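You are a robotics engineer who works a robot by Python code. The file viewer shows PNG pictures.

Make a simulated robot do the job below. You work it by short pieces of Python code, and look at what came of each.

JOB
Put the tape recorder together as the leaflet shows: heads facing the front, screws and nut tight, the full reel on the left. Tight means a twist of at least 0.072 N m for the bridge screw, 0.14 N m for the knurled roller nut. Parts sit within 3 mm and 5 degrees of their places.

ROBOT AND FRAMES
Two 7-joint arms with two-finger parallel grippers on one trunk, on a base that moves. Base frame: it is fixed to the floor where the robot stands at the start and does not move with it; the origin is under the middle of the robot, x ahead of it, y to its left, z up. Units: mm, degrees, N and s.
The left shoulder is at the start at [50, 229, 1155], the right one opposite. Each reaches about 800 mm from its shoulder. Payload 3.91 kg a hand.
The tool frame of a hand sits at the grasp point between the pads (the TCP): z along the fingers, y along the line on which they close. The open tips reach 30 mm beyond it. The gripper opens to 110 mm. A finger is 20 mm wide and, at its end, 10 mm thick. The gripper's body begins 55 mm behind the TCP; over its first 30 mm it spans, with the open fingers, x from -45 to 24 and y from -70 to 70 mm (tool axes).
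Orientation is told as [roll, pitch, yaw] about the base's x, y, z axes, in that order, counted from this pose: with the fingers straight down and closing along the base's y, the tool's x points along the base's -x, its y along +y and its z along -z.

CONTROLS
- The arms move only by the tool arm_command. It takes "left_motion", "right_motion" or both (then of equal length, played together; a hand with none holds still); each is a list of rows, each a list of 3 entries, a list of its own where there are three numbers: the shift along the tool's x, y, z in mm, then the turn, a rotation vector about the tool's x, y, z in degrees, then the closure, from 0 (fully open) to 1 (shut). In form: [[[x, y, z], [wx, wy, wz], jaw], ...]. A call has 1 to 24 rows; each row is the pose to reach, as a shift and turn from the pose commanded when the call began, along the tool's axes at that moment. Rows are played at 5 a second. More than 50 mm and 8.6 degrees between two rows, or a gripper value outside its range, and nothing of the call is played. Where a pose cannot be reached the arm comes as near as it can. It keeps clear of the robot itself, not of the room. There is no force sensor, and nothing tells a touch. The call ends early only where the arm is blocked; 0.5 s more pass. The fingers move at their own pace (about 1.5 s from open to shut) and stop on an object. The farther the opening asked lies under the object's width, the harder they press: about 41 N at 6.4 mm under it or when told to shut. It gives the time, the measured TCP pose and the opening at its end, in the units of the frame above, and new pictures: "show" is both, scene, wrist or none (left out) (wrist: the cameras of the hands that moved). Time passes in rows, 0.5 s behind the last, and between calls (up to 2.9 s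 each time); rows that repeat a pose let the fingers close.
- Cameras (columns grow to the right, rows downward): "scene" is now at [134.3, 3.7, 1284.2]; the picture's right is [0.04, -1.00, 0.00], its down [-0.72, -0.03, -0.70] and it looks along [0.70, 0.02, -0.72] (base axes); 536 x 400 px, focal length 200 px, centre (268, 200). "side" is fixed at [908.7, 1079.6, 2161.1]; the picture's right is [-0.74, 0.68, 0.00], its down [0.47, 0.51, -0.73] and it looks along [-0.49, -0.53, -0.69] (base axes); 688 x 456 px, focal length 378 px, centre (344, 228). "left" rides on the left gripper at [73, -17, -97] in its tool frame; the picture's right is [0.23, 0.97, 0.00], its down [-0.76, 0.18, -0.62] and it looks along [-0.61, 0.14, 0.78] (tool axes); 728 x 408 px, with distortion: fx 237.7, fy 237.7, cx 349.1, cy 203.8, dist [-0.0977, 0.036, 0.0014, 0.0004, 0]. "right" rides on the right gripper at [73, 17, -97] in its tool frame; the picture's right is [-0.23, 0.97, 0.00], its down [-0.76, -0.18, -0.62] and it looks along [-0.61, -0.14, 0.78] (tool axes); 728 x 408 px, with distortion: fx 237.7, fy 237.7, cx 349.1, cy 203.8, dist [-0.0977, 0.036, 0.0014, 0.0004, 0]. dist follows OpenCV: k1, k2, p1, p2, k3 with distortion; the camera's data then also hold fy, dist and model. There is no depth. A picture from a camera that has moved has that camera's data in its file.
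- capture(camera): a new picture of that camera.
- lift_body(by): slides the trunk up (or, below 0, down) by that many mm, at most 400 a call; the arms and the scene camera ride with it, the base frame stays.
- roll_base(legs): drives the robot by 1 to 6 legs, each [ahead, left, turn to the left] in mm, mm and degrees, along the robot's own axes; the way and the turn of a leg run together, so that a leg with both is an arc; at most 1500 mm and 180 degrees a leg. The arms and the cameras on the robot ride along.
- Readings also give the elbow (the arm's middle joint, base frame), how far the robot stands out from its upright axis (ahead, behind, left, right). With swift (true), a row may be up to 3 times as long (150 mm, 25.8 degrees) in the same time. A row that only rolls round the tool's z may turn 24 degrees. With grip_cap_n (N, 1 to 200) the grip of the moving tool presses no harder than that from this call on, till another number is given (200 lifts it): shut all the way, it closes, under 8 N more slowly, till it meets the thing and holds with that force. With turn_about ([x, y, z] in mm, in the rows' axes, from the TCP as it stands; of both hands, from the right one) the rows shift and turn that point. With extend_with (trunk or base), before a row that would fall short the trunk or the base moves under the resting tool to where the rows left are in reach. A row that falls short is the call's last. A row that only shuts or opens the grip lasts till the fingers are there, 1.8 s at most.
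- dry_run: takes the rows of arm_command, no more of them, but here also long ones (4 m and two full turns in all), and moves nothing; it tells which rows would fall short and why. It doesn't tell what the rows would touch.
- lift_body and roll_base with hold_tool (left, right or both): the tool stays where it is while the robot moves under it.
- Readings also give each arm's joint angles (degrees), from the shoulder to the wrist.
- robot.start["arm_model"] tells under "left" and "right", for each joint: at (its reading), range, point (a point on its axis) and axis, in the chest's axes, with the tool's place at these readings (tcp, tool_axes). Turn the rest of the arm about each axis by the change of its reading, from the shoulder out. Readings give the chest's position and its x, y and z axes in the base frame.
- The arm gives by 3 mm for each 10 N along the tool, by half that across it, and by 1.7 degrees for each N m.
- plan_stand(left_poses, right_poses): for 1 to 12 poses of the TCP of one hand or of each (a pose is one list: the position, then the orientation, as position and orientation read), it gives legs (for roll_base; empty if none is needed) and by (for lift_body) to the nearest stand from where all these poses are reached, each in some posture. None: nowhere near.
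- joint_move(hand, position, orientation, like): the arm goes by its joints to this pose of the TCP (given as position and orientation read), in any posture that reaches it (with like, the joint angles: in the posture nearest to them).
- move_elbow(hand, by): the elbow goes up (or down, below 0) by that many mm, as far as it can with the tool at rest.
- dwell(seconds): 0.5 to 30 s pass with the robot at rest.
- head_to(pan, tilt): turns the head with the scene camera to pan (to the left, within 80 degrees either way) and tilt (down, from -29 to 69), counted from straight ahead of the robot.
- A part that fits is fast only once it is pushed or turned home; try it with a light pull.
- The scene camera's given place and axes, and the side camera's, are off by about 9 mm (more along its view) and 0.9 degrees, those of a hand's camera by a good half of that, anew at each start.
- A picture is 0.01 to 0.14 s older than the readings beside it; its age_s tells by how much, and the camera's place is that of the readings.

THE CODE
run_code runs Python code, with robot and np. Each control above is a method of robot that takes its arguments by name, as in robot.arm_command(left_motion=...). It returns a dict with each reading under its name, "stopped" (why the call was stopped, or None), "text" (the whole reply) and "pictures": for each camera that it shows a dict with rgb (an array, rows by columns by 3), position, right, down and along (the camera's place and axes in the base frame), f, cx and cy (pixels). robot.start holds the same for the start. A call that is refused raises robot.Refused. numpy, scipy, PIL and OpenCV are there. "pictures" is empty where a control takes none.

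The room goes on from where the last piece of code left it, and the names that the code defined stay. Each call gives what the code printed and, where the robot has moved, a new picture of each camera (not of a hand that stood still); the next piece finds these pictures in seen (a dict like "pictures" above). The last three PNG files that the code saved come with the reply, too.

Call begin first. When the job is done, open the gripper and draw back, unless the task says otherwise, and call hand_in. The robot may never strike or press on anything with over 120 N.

Request:
begin()

```text
The code runs in /workdir/runs/start0.
clock: 0.0
left_position: [457.2, 164.3, 1186.9]
left_orientation: [-0.1, -0.2, 0.1]
left_opening: 110.1
left_joint angles: [135.3, 31.9, -114.6, 87.5, -53.0, 94.3, -131.3]
left_elbow: [248.1, 374.7, 1343.2]
right_position: [317.6, -153.6, 1188.8]
right_orientation: [0.0, 0.0, -0.1]
right_opening: 110.2
right_joint angles: [108.3, 41.0, -64.7, 116.3, -58.3, 115.2, -94.2]
right_elbow: [280.5, -422.2, 1239.2]
trunk travel left (down, up): [-375.0, 128.0]
robot x, y, heading: [1.5, 3.2, 0.1]
stands out: [505.0, 295.0, 450.0, 487.0]
chest position: [0.8, -0.6, 1155.1]
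chest axes: [[1.0, 0.0, 0.0], [0.0, 1.0, 0.0], [0.0, 0.0, 1.0]]
head pan, tilt: [2.0, 45.8]
at 0 s; pictures: scene, right, left, side
```

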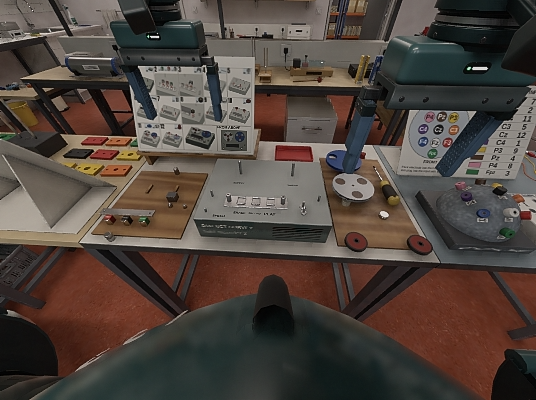

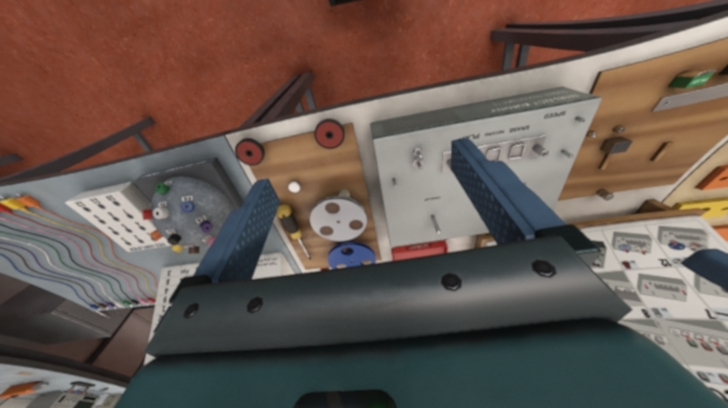

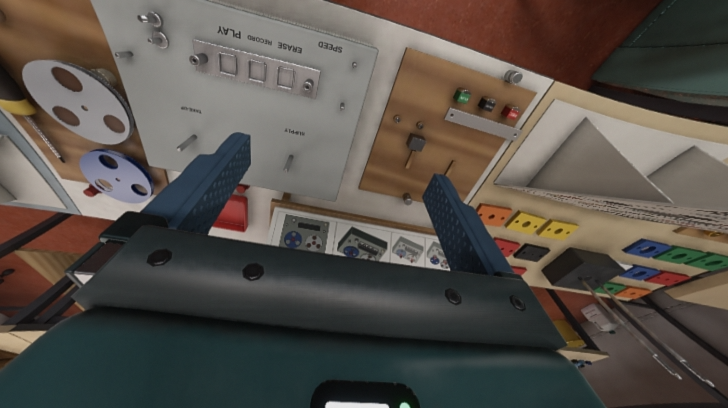

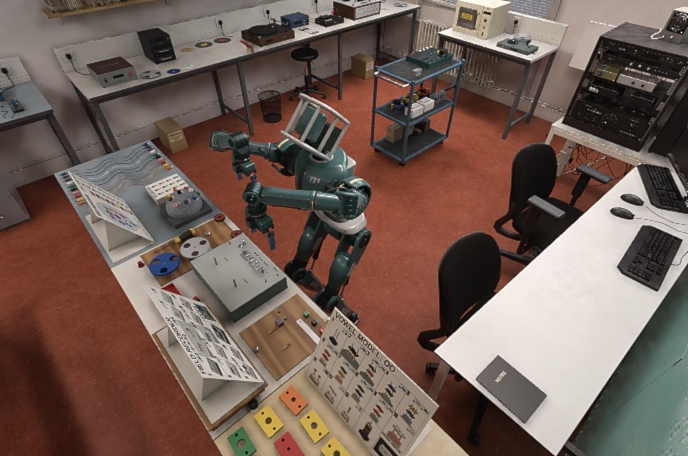

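```python
import numpy as np, json
from PIL import Image
s=robot.start
for k,v in s.items():
    if k=='pictures':
        for c,p in v.items():
            print(c,{kk:(vv.shape if kk=='rgb' else vv) for kk,vv in p.items()})
    else: print(k,v)
im=Image.fromarray(s['pictures']['scene']['rgb']); im.crop((60,40,460,280)).resize((1600,960),Image.LANCZOS).save('a.png')
print([m for m in dir(robot) if not m.startswith('_')])
```

```text
stopped None
text clock: 0.0
left_position: [457.2, 164.3, 1186.9]
left_orientation: [-0.1, -0.2, 0.1]
left_opening: 110.1
left_joint angles: [135.3, 31.9, -114.6, 87.5, -53.0, 94.3, -131.3]
left_elbow: [248.1, 374.7, 1343.2]
right_position: [317.6, -153.6, 1188.8]
right_orientation: [0.0, 0.0, -0.1]
right_opening: 110.2
right_joint angles: [108.3, 41.0, -64.7, 116.3, -58.3, 115.2, -94.2]
right_elbow: [280.5, -422.2, 1239.2]
trunk travel left (down, up): [-375.0, 128.0]
robot x, y, heading: [1.5, 3.2, 0.1]
stands out: [505.0, 295.0, 450.0, 487.0]
chest position: [0.8, -0.6, 1155.1]
chest axes: [[1.0, 0.0, 0.0], [0.0, 1.0, 0.0], [0.0, 0.0, 1.0]]
head pan, tilt: [2.0, 45.8]
clock 0.0
left_position [457.2, 164.3, 1186.9]
left_orientation [-0.1, -0.2, 0.1]
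left_opening 110.1
left_joint angles [135.3, 31.9, -114.6, 87.5, -53.0, 94.3, -131.3]
left_elbow [248.1, 374.7, 1343.2]
right_position [317.6, -153.6, 1188.8]
right_orientation [0.0, 0.0, -0.1]
right_opening 110.2
right_joint angles [108.3, 41.0, -64.7, 116.3, -58.3, 115.2, -94.2]
right_elbow [280.5, -422.2, 1239.2]
trunk travel left (down, up) [-375.0, 128.0]
robot x, y, heading [1.5, 3.2, 0.1]
stands out [505.0, 295.0, 450.0, 487.0]
chest position [0.8, -0.6, 1155.1]
chest axes [[1.0, 0.0, 0.0], [0.0, 1.0, 0.0], [0.0, 0.0, 1.0]]
head pan, tilt [2.0, 45.8]
scene {'position': array([ 134.3,    3.7, 1284.2]), 'right': array([ 0.0355, -0.9994,  0.    ]), 'down': array([-0.716 , -0.0255, -0.6976]), 'along': array([ 0.6972,  0.0248, -0.7164]), 'f': 199.6, 'cx': 268.0, 'cy': 200.0, 'age_s': 0.03, 'rgb': (400, 536, 3)}
right {'position': array([ 244.9, -136.9, 1284.6]), 'right': array([0.2257, 0.9742, 0.0013]), 'down': array([ 0.7628, -0.1776,  0.6218]), 'along': array([ 0.606 , -0.1393, -0.7832]), 'f': 237.7, 'cx': 349.1, 'cy': 203.8, 'fy': 237.7, 'dist': array([-0.0977,  0.036 ,  0.0014,  0.0004,  0.    ]), 'model': 'radial', 'age_s': 0.038, 'rgb': (408, 728, 3)}
left {'position': array([ 384.3,  147.9, 1285.3]), 'right': array([-2.278e-01,  9.737e-01, -3.000e-04]), 'down': array([0.7602, 0.178 , 0.6248]), 'along': array([ 0.6085,  0.1421, -0.7808]), 'f': 237.7, 'cx': 349.1, 'cy': 203.8, 'fy': 237.7, 'dist': array([-0.0977,  0.036 ,  0.0014,  0.0004,  0.    ]), 'model': 'radial', 'age_s': 0.045, 'rgb': (408, 728, 3)}
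side {'position': array([ 908.7, 1079.6, 2161.1]), 'right': array([-0.7365,  0.6765,  0.    ]), 'down': array([ 0.4655,  0.5068, -0.7256]), 'along': array([-0.4908, -0.5344, -0.6881]), 'f': 378.2, 'cx': 344.0, 'cy': 228.0, 'age_s': 0.048, 'rgb': (456, 688, 3)}
arm_model {'left': {'at': [135.32, 31.93, -114.58, 87.52, -53.01, 94.3, -131.32], 'range': [[-66.0, 170.0], [-23.0, 147.0], [-147.0, 147.0], [2.0, 144.0], [-164.0, 164.0], [-115.0, 115.0], [-172.0, 172.0]], 'point': [[50.0, 164.6, 0.0], [50.0, 229.0, 0.0], [105.5, 278.2, 56.1], [247.7, 377.5, 188.1], [322.3, 316.9, 207.4], [456.8, 164.3, 222.8], [456.8, 164.3, 167.8]], 'axis': [[0.0, -1.0, 0.0], [-0.7111, 0.0, 0.7031], [-0.5967, -0.5289, -0.6035], [0.492, 0.353, -0.7958], [-0.6591, 0.7482, -0.0756], [0.7503, 0.6611, 0.0011], [-0.0012, -0.0002, 1.0]], 'slides': [False, False, False, False, False, False, False], 'tcp': [457.0, 164.3, 32.8], 'tool_axes': [[-1.0, -0.0012, -0.0012], [-0.0012, 1.0, 0.0002], [0.0012, 0.0002, -1.0]]}, 'right': {'at': [108.35, 41.0, -64.68, 116.35, -58.28, 115.16, -94.2], 'range': [[-66.0, 170.0], [-23.0, 147.0], [-147.0, 147.0], [2.0, 144.0], [-164.0, 164.0], [-115.0, 115.0], [-172.0, 172.0]], 'point': [[50.0, -164.6, 0.0], [50.0, -229.0, 0.0], [116.6, -290.0, 22.1], [280.6, -418.7, 85.5], [303.6, -337.8, 135.9], [317.0, -153.7, 222.7], [317.0, -153.6, 167.7]], 'axis': [[0.0, -1.0, 0.0], [0.3148, 0.0, -0.9492], [0.7164, -0.656, 0.2376], [-0.5509, -0.3228, 0.7696], [0.0658, 0.9025, 0.4257], [-0.9973, 0.0728, -0.0002], [0.0002, 0.0005, -1.0]], 'slides': [False, False, False, False, False, False, False], 'tcp': [317.1, -153.6, 32.7], 'tool_axes': [[-1.0, -0.0005, -0.0002], [-0.0005, 1.0, 0.0005], [0.0002, 0.0005, -1.0]]}}
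['Refused', 'start']
at 0 s; pictures: a.png
```

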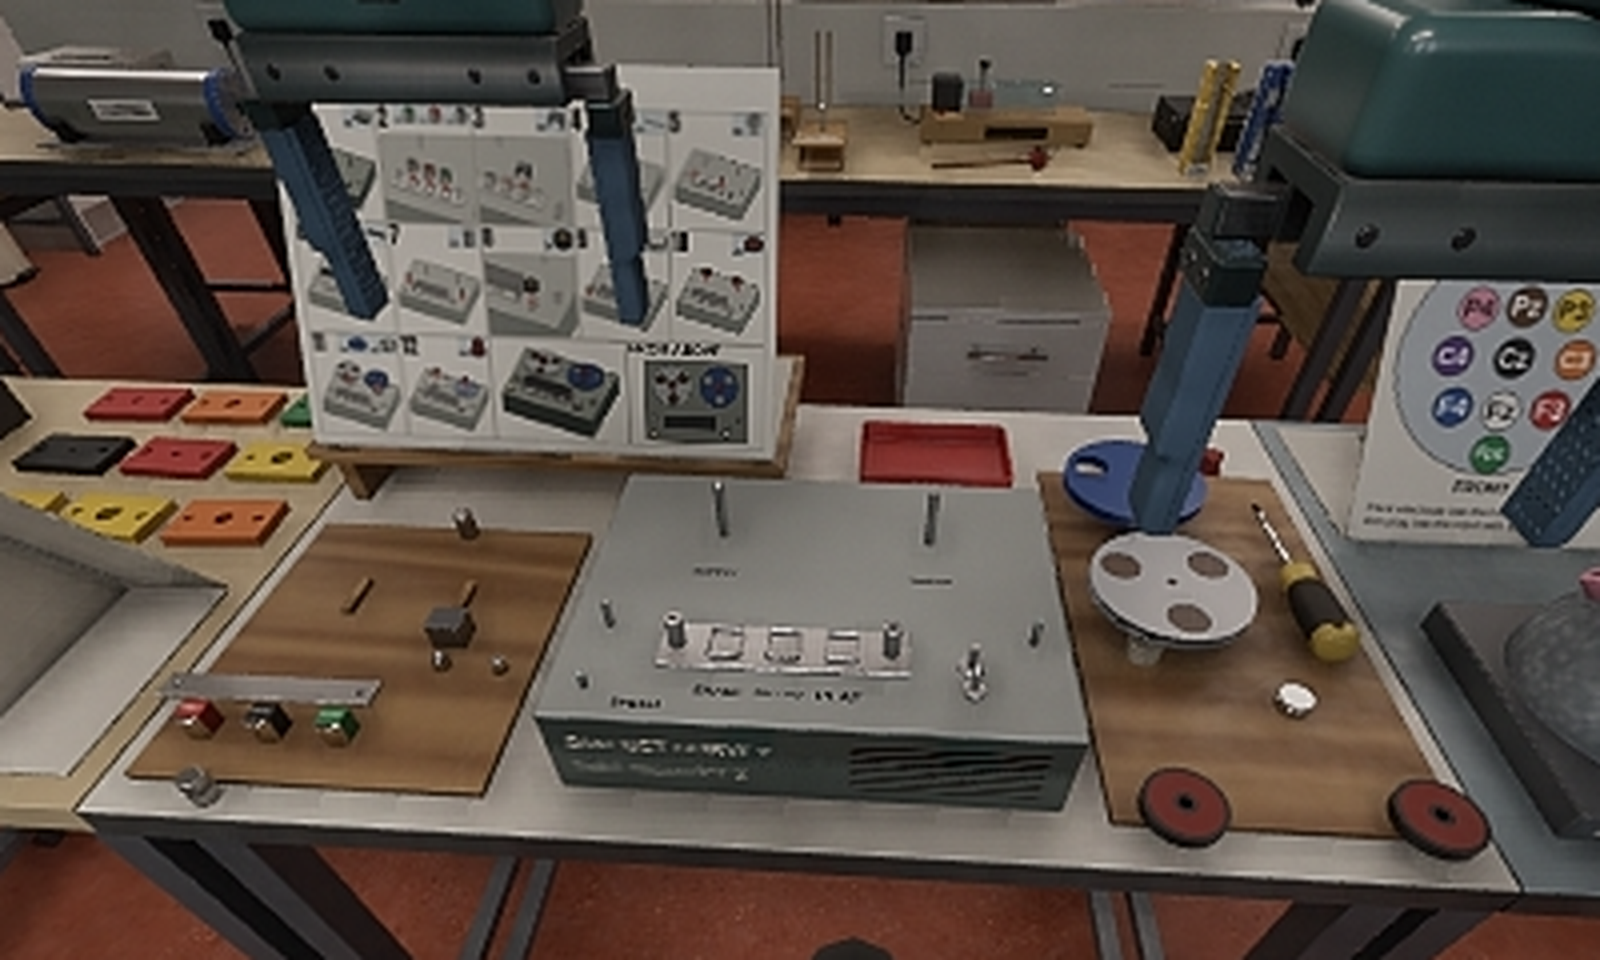

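```python
import cv2, pickle, os, time
from scipy.spatial.transform import Rotation as Rot
from PIL import ImageDraw
R0=np.diag([-1.,1,-1])
def o2R(o): return Rot.from_euler('xyz',o,degrees=True).as_matrix()@R0
def R2o(R): return Rot.from_matrix(R@R0.T).as_euler('xyz',degrees=True)
def camR(c):
    M=np.array([c['right'],c['down'],c['along']],float)
    u,_,vt=np.linalg.svd(M); return u@vt
def camK(c): return np.array([[c['f'],0,c['cx']],[0,c.get('fy',c['f']),c['cy']],[0,0,1.]])
def camD(c): return np.array(c.get('dist',np.zeros(5)),float)
def ray(c,uv):
    p=cv2.undistortPointsIter(np.array(uv,float).reshape(1,1,2),camK(c),camD(c),None,None,(3,100,1e-9)).ravel()
    d=camR(c).T@np.array([p[0],p[1],1.]); return np.array(c['position'],float),d/np.linalg.norm(d)
def proj(c,P):
    P=np.array(P,float); sh=P.shape
    Q=(P.reshape(-1,3)-c['position'])@camR(c).T
    uv,_=cv2.projectPoints(Q,np.zeros(3),np.zeros(3),camK(c),camD(c))
    return uv.reshape(sh[:-1]+(2,))
def onz(c,uv,z):
    o,d=ray(c,uv); return o+d*(z-o[2])/d[2]
def tri(*obs):
    A=np.zeros((3,3));b=np.zeros(3);rs=[]
    for c,uv in obs:
        o,d=ray(c,uv);M=np.eye(3)-np.outer(d,d);A+=M;b+=M@o;rs.append((M,o))
    P=np.linalg.solve(A,b); return P,[float(np.linalg.norm(M@(P-o))) for M,o in rs]
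np.set_printoptions(precision=2,suppress=True,linewidth=160)
S=s['pictures']
sc,lc,rc=S['scene'],S['left'],S['right']
print('deck front left',tri((sc,(194.5,218)),(lc,(378,50)),(rc,(601,97))))
print('deck front right',tri((sc,(332,225.5)),(rc,(372,140))))
print('deck back left',tri((sc,(217.5,159.5)),(lc,(337,201))))
print('board left front right',tri((sc,(181,238)),(lc,(407,48))))
print('platter',tri((sc,(356,241)),(rc,(329,133))))
print('platter2',tri((sc,(420,244)),(rc,(250,152))))
print('nut',tri((sc,(384,214)),(rc,(294,187))))
print('leaf bottom right',tri((sc,(252,154)),(lc,(274,207))))
```

```text
deck front left (array([401.18, 183.04, 948.55]), [10.380997449325584, 5.7604456214862605, 6.330251817049255])
deck front right (array([ 409.51, -133.25,  920.2 ]), [3.7806175166150298, 3.7806175166150076])
deck back left (array([677.7 , 189.77, 908.39]), [1.69549351429331, 1.695493514293408])
board left front right (array([397.49, 232.86, 870.55]), [7.4747006701448235, 7.4747006701446415])
platter (array([ 404.62, -205.68,  864.91]), [6.781843008493698, 6.781843008493685])
platter2 (array([ 410.14, -371.87,  851.8 ]), [8.786863691384191, 8.786863691383958])
nut (array([ 518.97, -324.73,  837.65]), [5.53820779819416, 5.538207798194093])
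leaf bottom right (array([707.91,  73.4 , 917.98]), [5.557283036765813, 5.557283036765673])
at 0 s; pictures: none, as the robot has not moved
```

```python
sd=S['side']
im=Image.fromarray(sd['rgb']); im.crop((100,190,360,440)).resize((1300,1250),Image.LANCZOS).save('a.png')
print('TR',tri((sc,(254.5,57)),(sd,(146,287))))
print('BR',tri((sc,(252,154)),(sd,(204,305))))
print('BL',tri((sc,(138,151)),(sd,(264,383))))

ST={'last':s}
CMD={}
def sync(h,r=None):
    r=r or ST['last']
    CMD[h]=[np.array(r[h+'_position'],float),o2R(r[h+'_orientation'])]
JAW={'left':0.,'right':0.}
sync('left');sync('right')
def pose(h,r=None):
    r=r or ST['last']
    return np.array(r[h+'_position'],float),o2R(r[h+'_orientation'])
def rep(h,r=None):
    r=r or ST['last']
    p,R=pose(h,r)
    print(f"{h} t={r['clock']} p={p} o={np.array(r[h+'_orientation'])} open={r[h+'_opening']} err={p-CMD[h][0]} rerr={Rot.from_matrix(R@CMD[h][1].T).as_rotvec(degrees=True)} stop={r['stopped']}")
def mkrows(h,wps):
    p0,Ra=CMD[h]
    return [[(Ra.T@(np.array(p)-p0)).tolist(),Rot.from_matrix(Ra.T@R).as_rotvec(degrees=True).tolist(),float(j)] for p,R,j in wps]
def interp(p0,Ra,p1,Rb,j,step=40,rstep=8):
    rv=Rot.from_matrix(Ra.T@Rb).as_rotvec()
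    n=max(1,int(np.ceil(np.linalg.norm(p1-p0)/step)),int(np.ceil(np.degrees(np.linalg.norm(rv))/rstep)))
    return [(p0+(p1-p0)*k/n,Ra@Rot.from_rotvec(rv*k/n).as_matrix(),j) for k in range(1,n+1)]
def play(h,wps,quiet=False,**kw):
    r=None
    for i in range(0,len(wps),24):
        w=wps[i:i+24]
        r=robot.arm_command(**{h+'_motion':mkrows(h,w)},**kw); ST['last']=r
        CMD[h]=[np.array(w[-1][0],float),w[-1][1]]; JAW[h]=w[-1][2]
        if r['stopped']:
            rep(h); print('STOPPED',r['text']); sync(h); raise RuntimeError('stopped: '+str(r['stopped']))
    if not quiet: rep(h)
    return r
def asR(o): return o2R(o) if np.shape(o)==(3,) else np.array(o)
def go(h,p=None,o=None,j=None,step=40,rstep=8,hold=0,**kw):
    p0,Ra=CMD[h]
    p1=p0 if p is None else np.array(p,float); Rb=Ra if o is None else asR(o)
    j=JAW[h] if j is None else j
    w=interp(p0,Ra,p1,Rb,j,step,rstep); w+= [w[-1]]*hold
    return play(h,w,**kw)
def dry(h,p,o):
    p0,Ra=CMD[h]
    w=interp(p0,Ra,np.array(p,float),asR(o),JAW[h],100,20)
    r=robot.dry_run(**{h+'_motion':mkrows(h,w)}); print(r['text']); return r
PICS={}
def cap(cam,name=None):
    r=robot.capture(camera=cam); c=r['pictures'][cam]
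    if name: PICS[name]=c
    return c
dry('left',[620,220,1120],[0,-45,0])
```

```text
TR (array([ 867.18,   68.36, 1155.27]), [3.468907848493994, 3.4689078484940152])
BR (array([720.98,  72.04, 912.37]), [9.279966055816491, 9.279966055816342])
BL (array([725.47, 479.51, 904.17]), [1.158135428947986, 1.1581354289481294])
every row is in reach
at 0 s; pictures: scene, side, a.png
```

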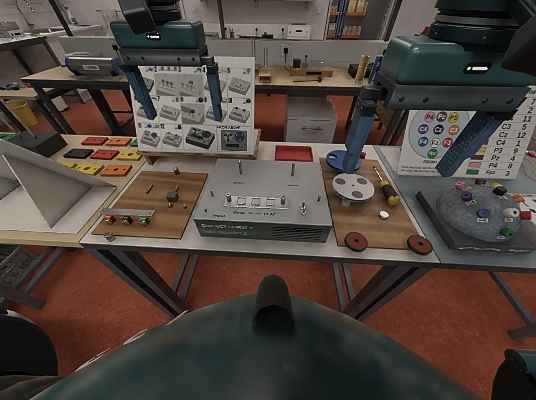

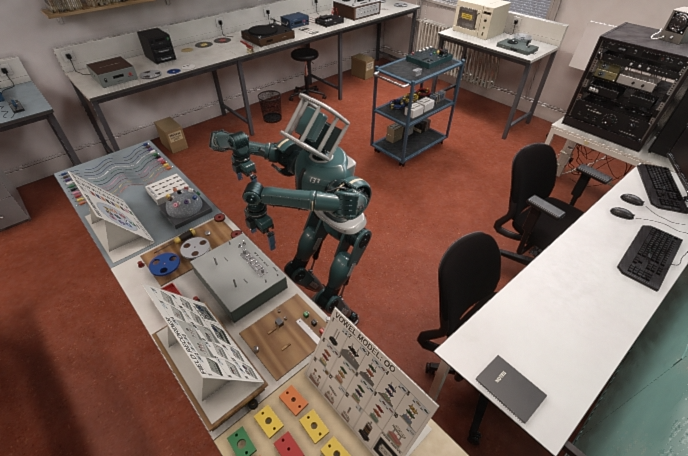

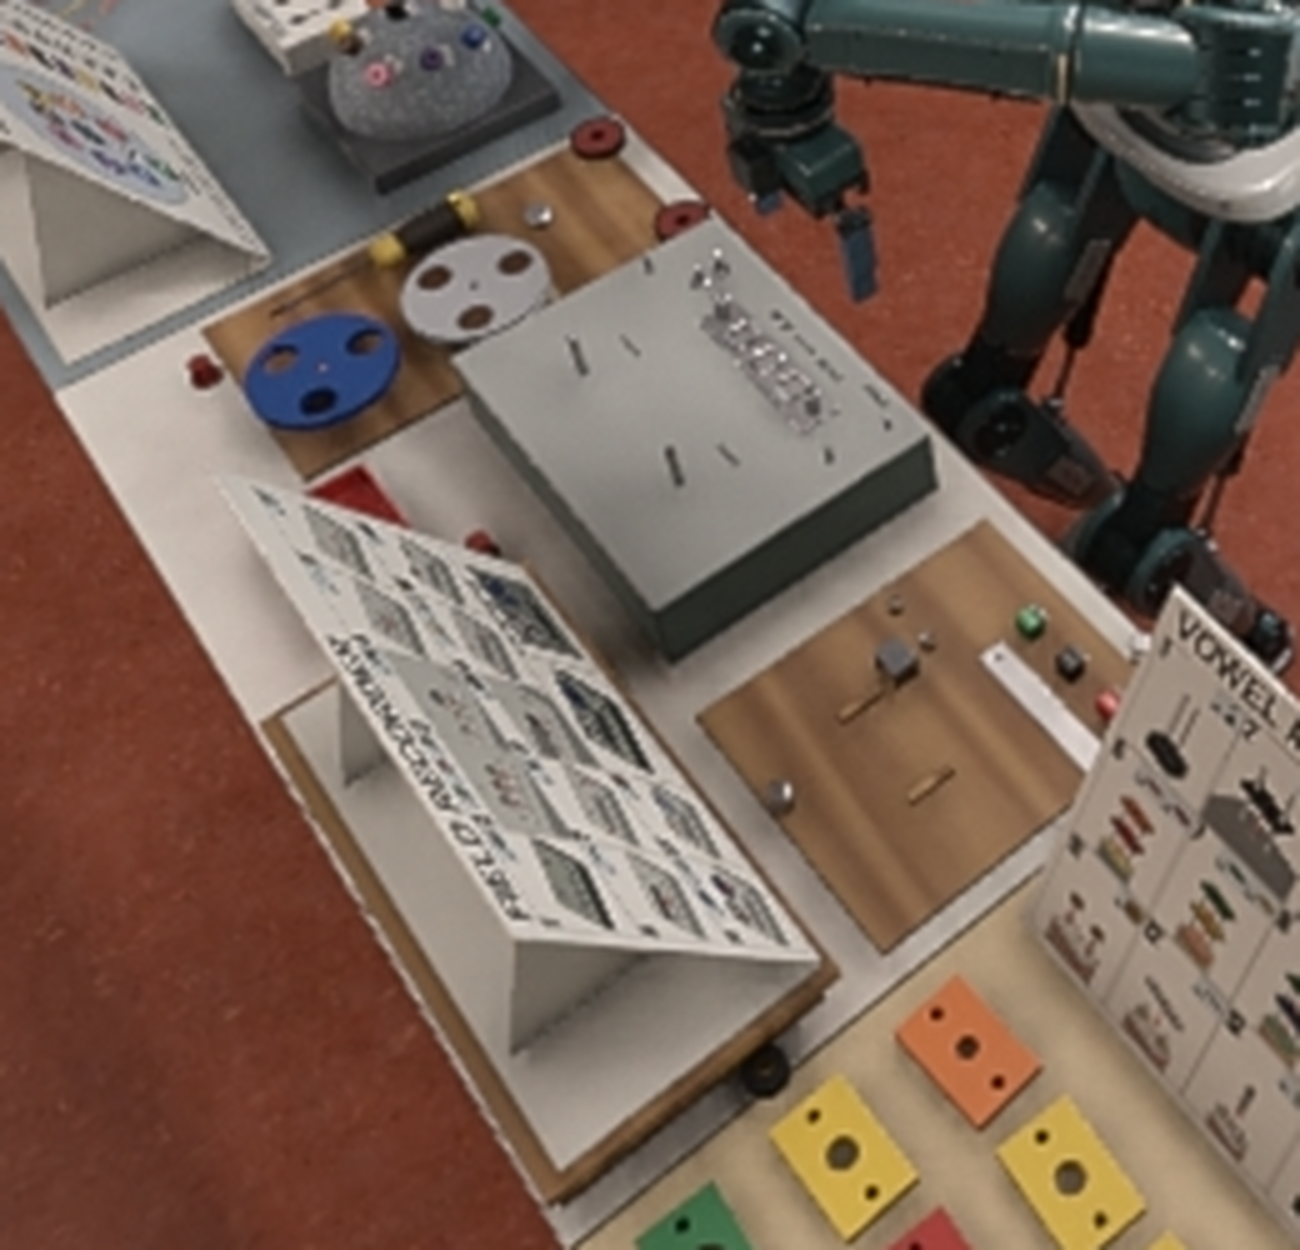

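```python
go('left',[640,275,1160],[0,-35,0])
def rect(c,O,ex,ey,w,h,ppm):
    X,Y=np.meshgrid(np.arange(int(w*ppm))/ppm,np.arange(int(h*ppm))/ppm)
    P=np.array(O,float)+X[...,None]*np.array(ex)+Y[...,None]*np.array(ey)
    Q=(P-c['position'])@camR(c).T
    x=Q[...,0]/Q[...,2];y=Q[...,1]/Q[...,2];k=camD(c);r2=x*x+y*y
    rad=1+k[0]*r2+k[1]*r2*r2
    xd=x*rad+2*k[2]*x*y+k[3]*(r2+2*x*x); yd=y*rad+k[2]*(r2+2*y*y)+2*k[3]*x*y
    u=c['f']*xd+c['cx'];v=c.get('fy',c['f'])*yd+c['cy']
    u[Q[...,2]<=0]=-10
    return cv2.remap(np.ascontiguousarray(c['rgb']),u.astype(np.float32),v.astype(np.float32),cv2.INTER_LANCZOS4)
c=cap('left','leaf0')
LO=np.array([867.,480,1155]); Lex=np.array([0,-1.,0]); Ley=np.array([722-867.,0,910-1155]); Ley/=np.linalg.norm(Ley)
Image.fromarray(rect(c,LO-20*Lex-20*Ley,Lex,Ley,450,330,3.5)).save('a.png')
```

```text
left t=1.9 p=[ 637.7  275.6 1161.4] o=[  0.4 -34.7  -0.3] open=110.1 err=[-2.3  0.6  1.4] rerr=[ 0.33  0.3  -0.07] stop=None
at 2 s; pictures: scene, left, side, a.png
```

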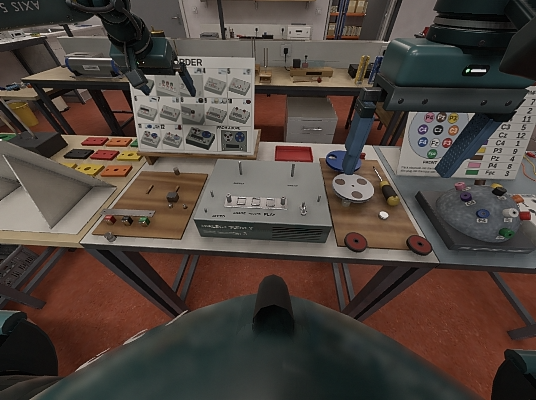

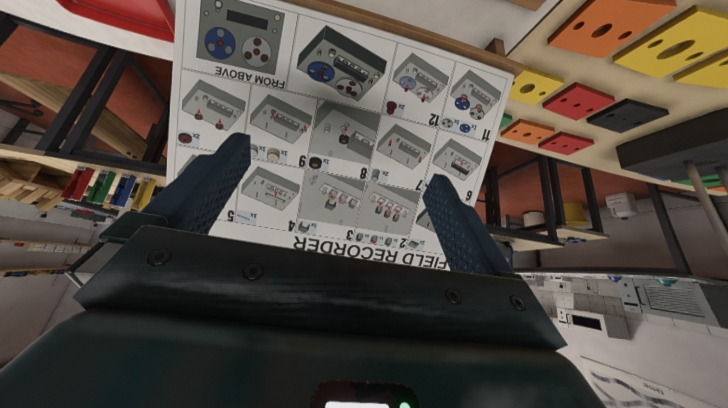

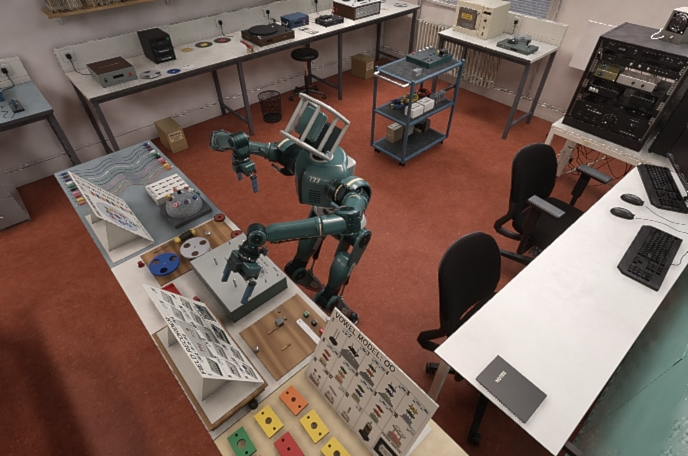

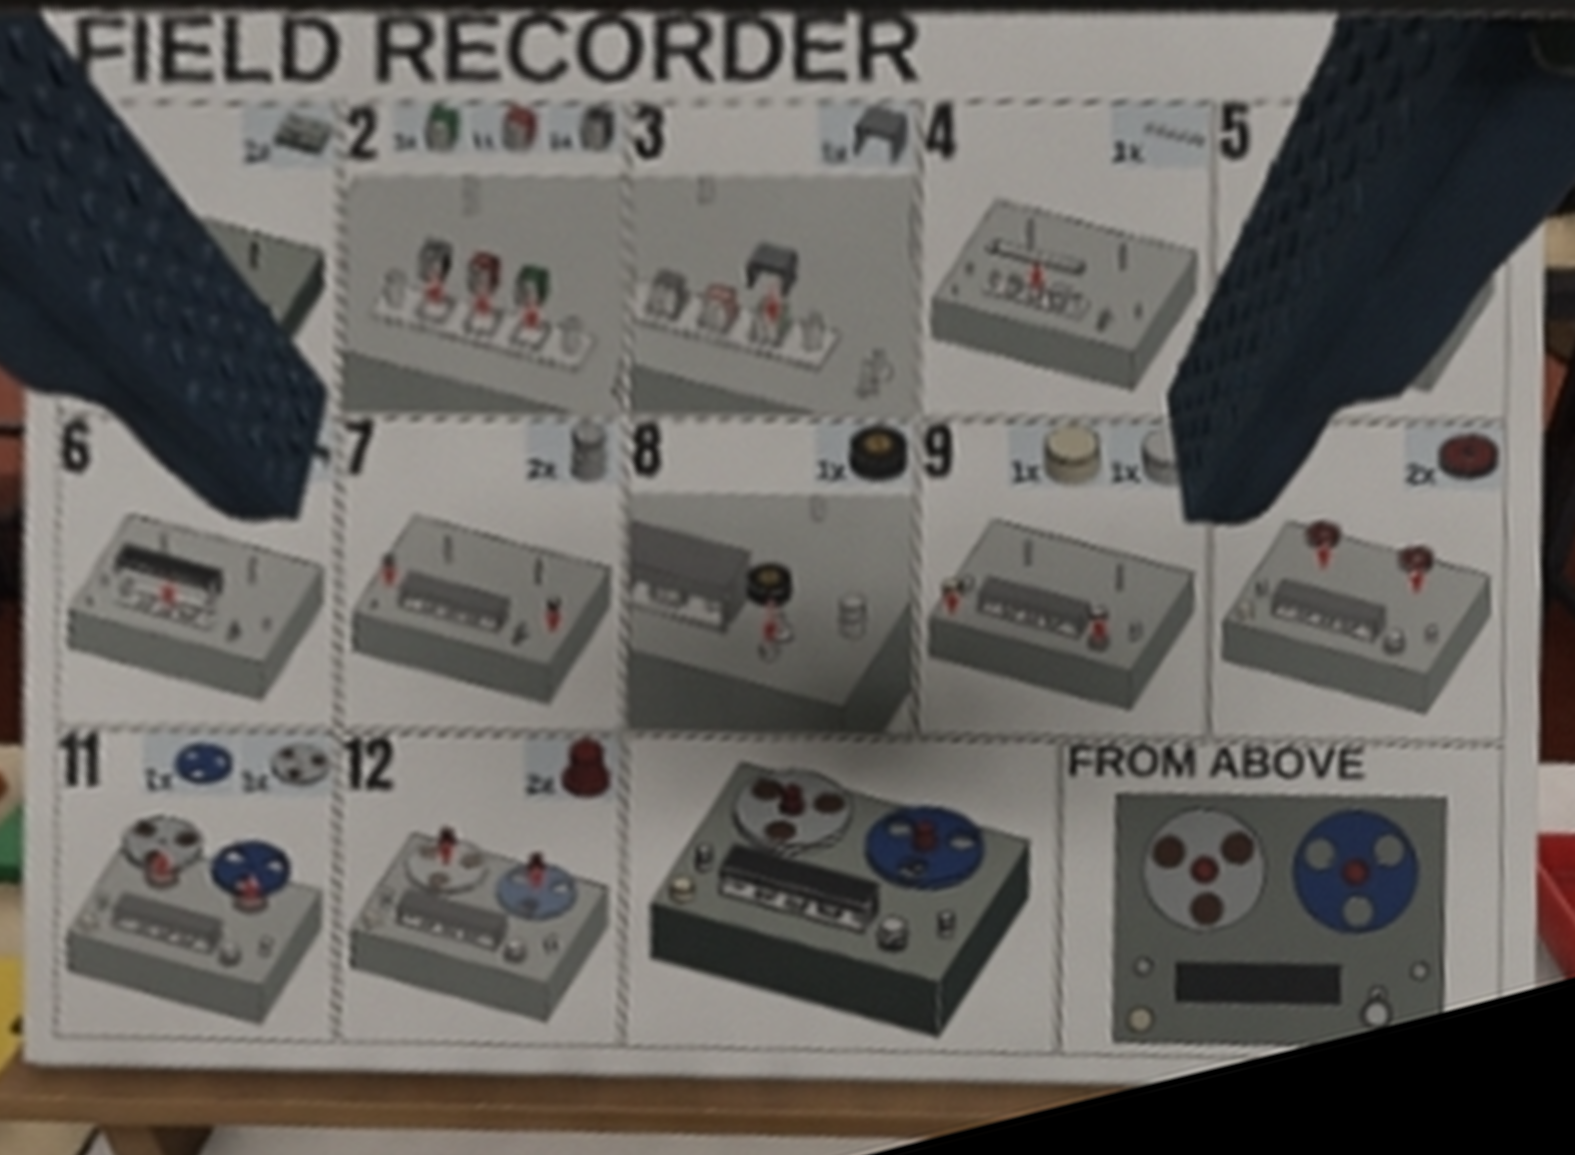

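```python
Ln=np.array([Ley[2],0,-Ley[0]]); print(Ln)
def leafview(u,v,d=75):
    p=LO+Lex*u+Ley*v+Ln*d
    return p
for nm,(u,v) in {'l1':(90,40),'l2':(210,40),'l3':(340,40)}.items():
    go('left',leafview(u,v),[0,-60,0],hold=2)
    cap('left',nm)
ims=[rect(PICS[n],LO+Lex*(u-110)+Ley*0,Lex,Ley,220,130,7) for n,u in (('l1',90),('l2',210),('l3',340))]
for i,im in enumerate(ims): Image.fromarray(im).save(f'{"abc"[i]}.png')
```

```text
[-0.86  0.    0.51]
left t=3.5 p=[ 770.   380.4 1158.9] o=[  0.5 -57.9  -0.4] open=110.1 err=[-12.08  -9.6    0.12] rerr=[0.27 2.1  0.03] stop=None
left t=4.9 p=[ 771.2  261.  1162.3] o=[  0.5 -57.9  -0.4] open=110.1 err=[-10.88  -9.     3.52] rerr=[0.27 2.1  0.03] stop=None
left t=6.5 p=[ 770.6  130.8 1160.8] o=[  0.5 -57.9  -0.4] open=110.1 err=[-11.48  -9.2    2.02] rerr=[0.27 2.1  0.03] stop=None
at 6 s; pictures: scene, left, side, a.png, b.png, c.png
```

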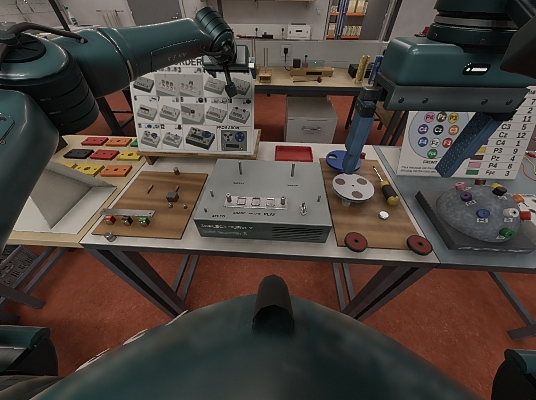

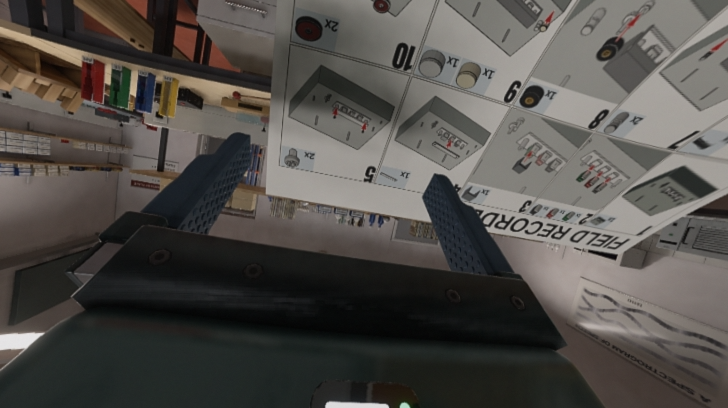

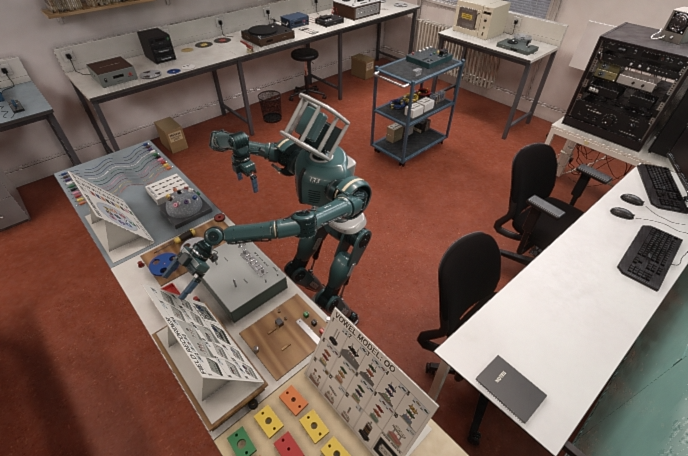

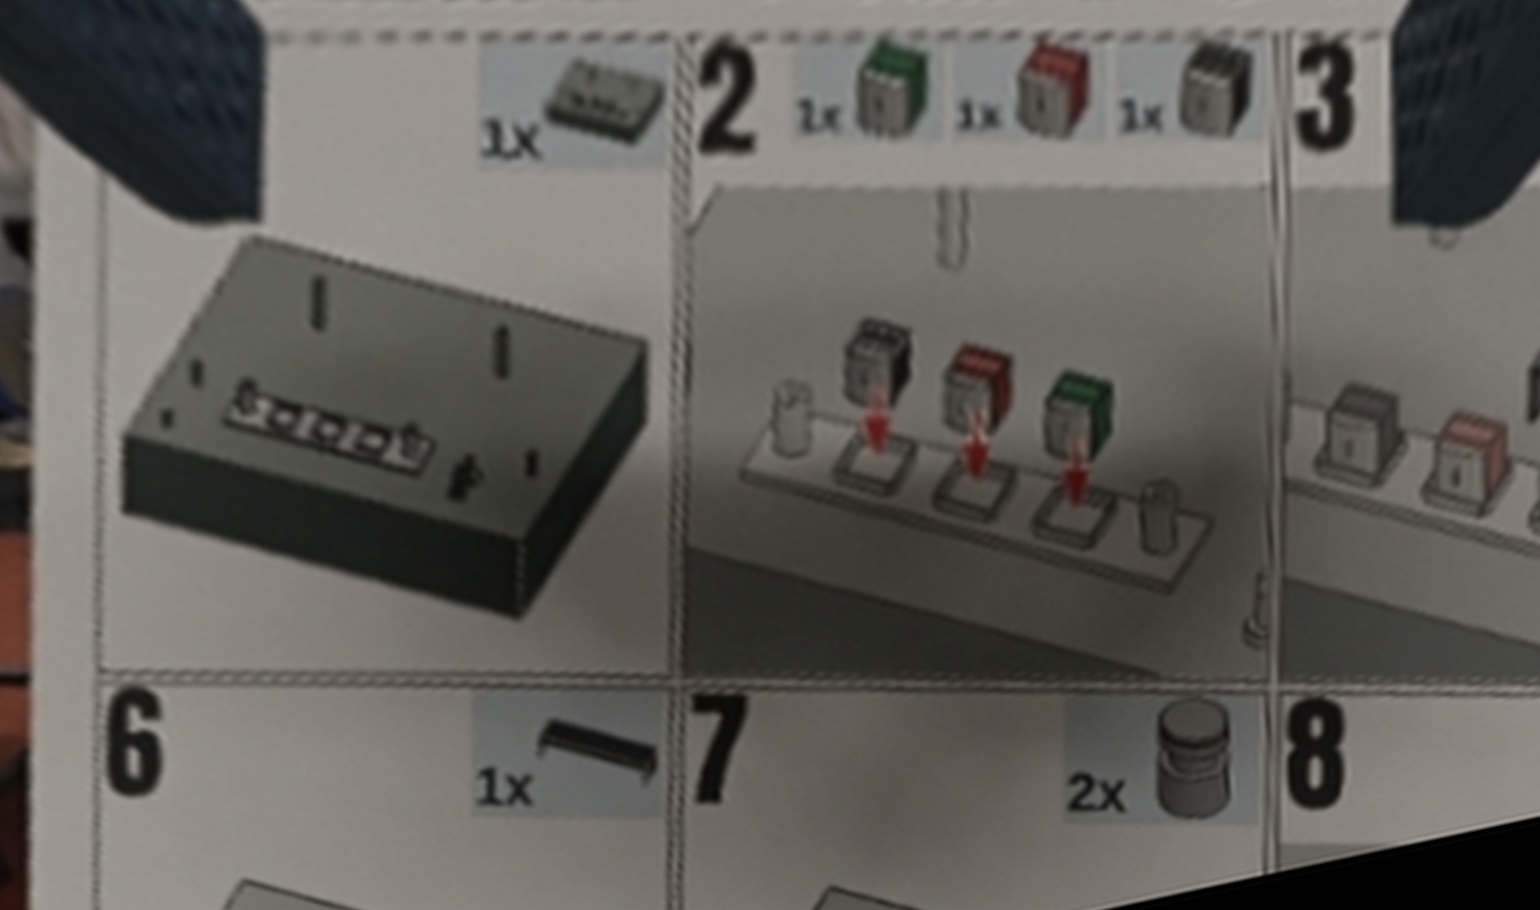

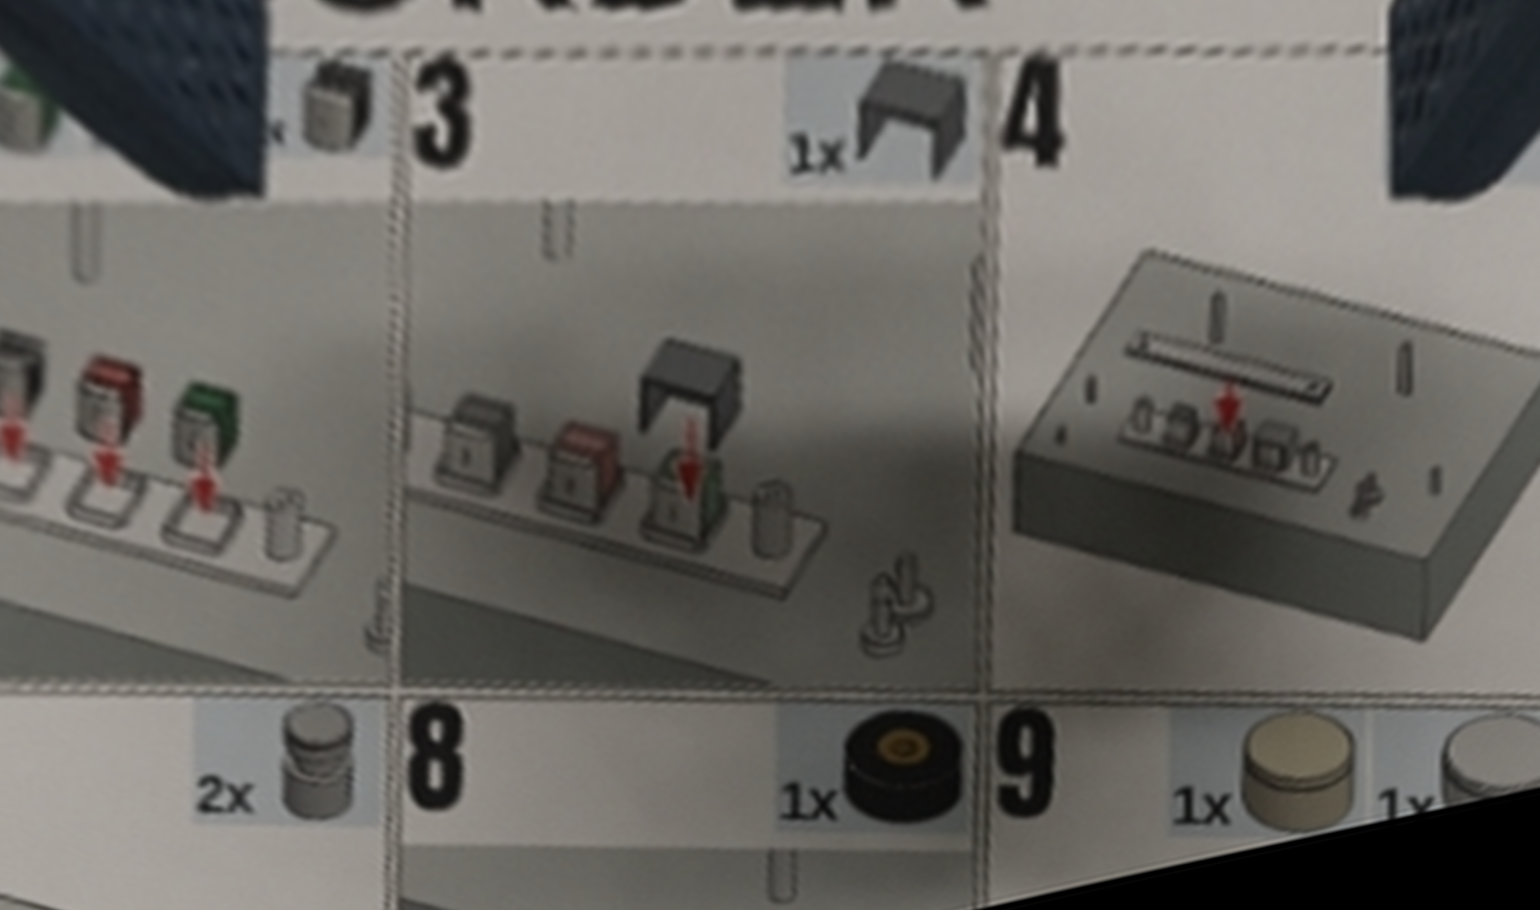

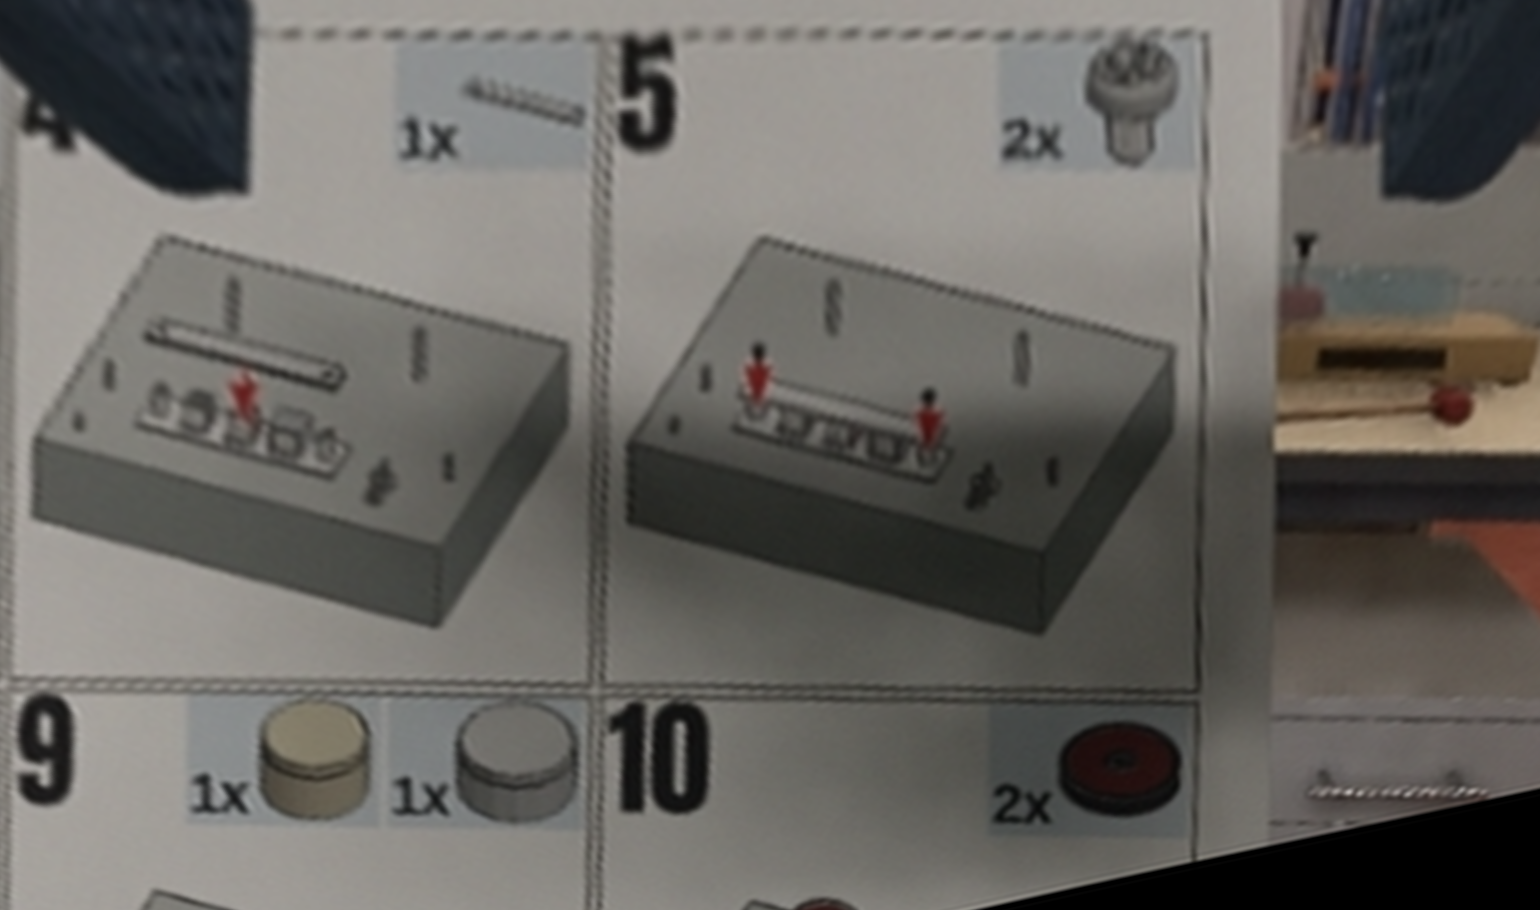

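```python
print(ST['last']['text'])
sync('left')
for nm,(u,v) in {'l4':(330,140),'l5':(210,140),'l6':(90,140)}.items():
    r=go('left',leafview(u,v,80),[0,-50,0],hold=2)
    print(r['text'][:300]); 
    cap('left',nm)
ims=[rect(PICS[n],LO+Lex*(u-110)+Ley*95,Lex,Ley,220,150,6) for n,u in (('l6',90),('l5',210),('l4',330))]
for i,im in enumerate(ims): Image.fromarray(im).save(f'{"abc"[i]}.png')
```

```text
clock: 6.5
left_position: [770.6, 130.8, 1160.8]
left_orientation: [0.5, -57.9, -0.4]
left_opening: 110.1
left_joint angles: [106.9, 11.5, -106.4, 45.1, -107.6, 46.2, -133.3]
left_elbow: [345.8, 271.6, 1239.7]
right_position: [317.5, -153.7, 1188.8]
right_orientation: [0.0, 0.0, -0.1]
right_opening: 110.2
right_joint angles: [108.3, 41.0, -64.7, 116.5, -58.4, 115.1, -94.2]
right_elbow: [280.5, -422.2, 1239.2]
left joints allow a turn about the tool's z of: [40.0, -330.0]
trunk travel left (down, up): [-375.0, 128.0]
robot x, y, heading: [1.5, 3.2, 0.1]
stands out: [802.0, 295.0, 342.0, 487.0]
chest position: [-1.0, 0.9, 1156.6]
chest axes: [[1.0, 0.0, 0.0], [0.0, 1.0, 0.0002], [0.0, -0.0002, 1.0]]
head pan, tilt: [2.0, 45.8]
left t=7.5 p=[ 726.5  150.3 1073.4] o=[ -0.1 -50.2   0. ] open=110.1 err=[-0.35  0.3  -1.86] rerr=[-0.06 -0.2  -0.08] stop=None
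clock: 7.5
left_position: [726.5, 150.3, 1073.4]
left_orientation: [-0.1, -50.2, 0.0]
left_opening: 110.1
left_joint angles: [104.7, 21.4, -110.0, 64.3, -112.1, 48.2, -122.4]
left_elbow: [341.0, 324.6, 1225.2]
right_position: [317.5, -153.7, 1188.8]
right_orientation: [0.0, 0.0, -0.1]
right_opening:
left t=8.9 p=[ 728.5  271.9 1073.3] o=[ -0.1 -50.2  -0.1] open=110.1 err=[ 1.65  1.9  -1.96] rerr=[-0.06 -0.2  -0.18] stop=None
clock: 8.9
left_position: [728.5, 271.9, 1073.3]
left_orientation: [-0.1, -50.2, -0.1]
left_opening: 110.1
left_joint angles: [104.0, 35.3, -108.8, 65.2, -106.4, 42.9, -137.6]
left_elbow: [308.1, 391.0, 1215.2]
right_position: [317.5, -153.4, 1188.9]
right_orientation: [0.0, 0.0, -0.1]
right_opening
left t=10.0 p=[ 725.9  392.1 1070.9] o=[ -0.1 -50.2  -0.1] open=110.1 err=[-0.95  2.1  -4.36] rerr=[-0.06 -0.2  -0.18] stop=None
clock: 10.0
left_position: [725.9, 392.1, 1070.9]
left_orientation: [-0.1, -50.2, -0.1]
left_opening: 110.1
left_joint angles: [100.7, 44.4, -103.8, 56.6, -93.4, 40.0, -162.6]
left_elbow: [283.9, 431.8, 1197.8]
right_position: [317.6, -153.9, 1188.8]
right_orientation: [0.1, 0.0, -0.1]
right_opening
at 10 s; pictures: scene, left, side, a.png, b.png, c.png
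```

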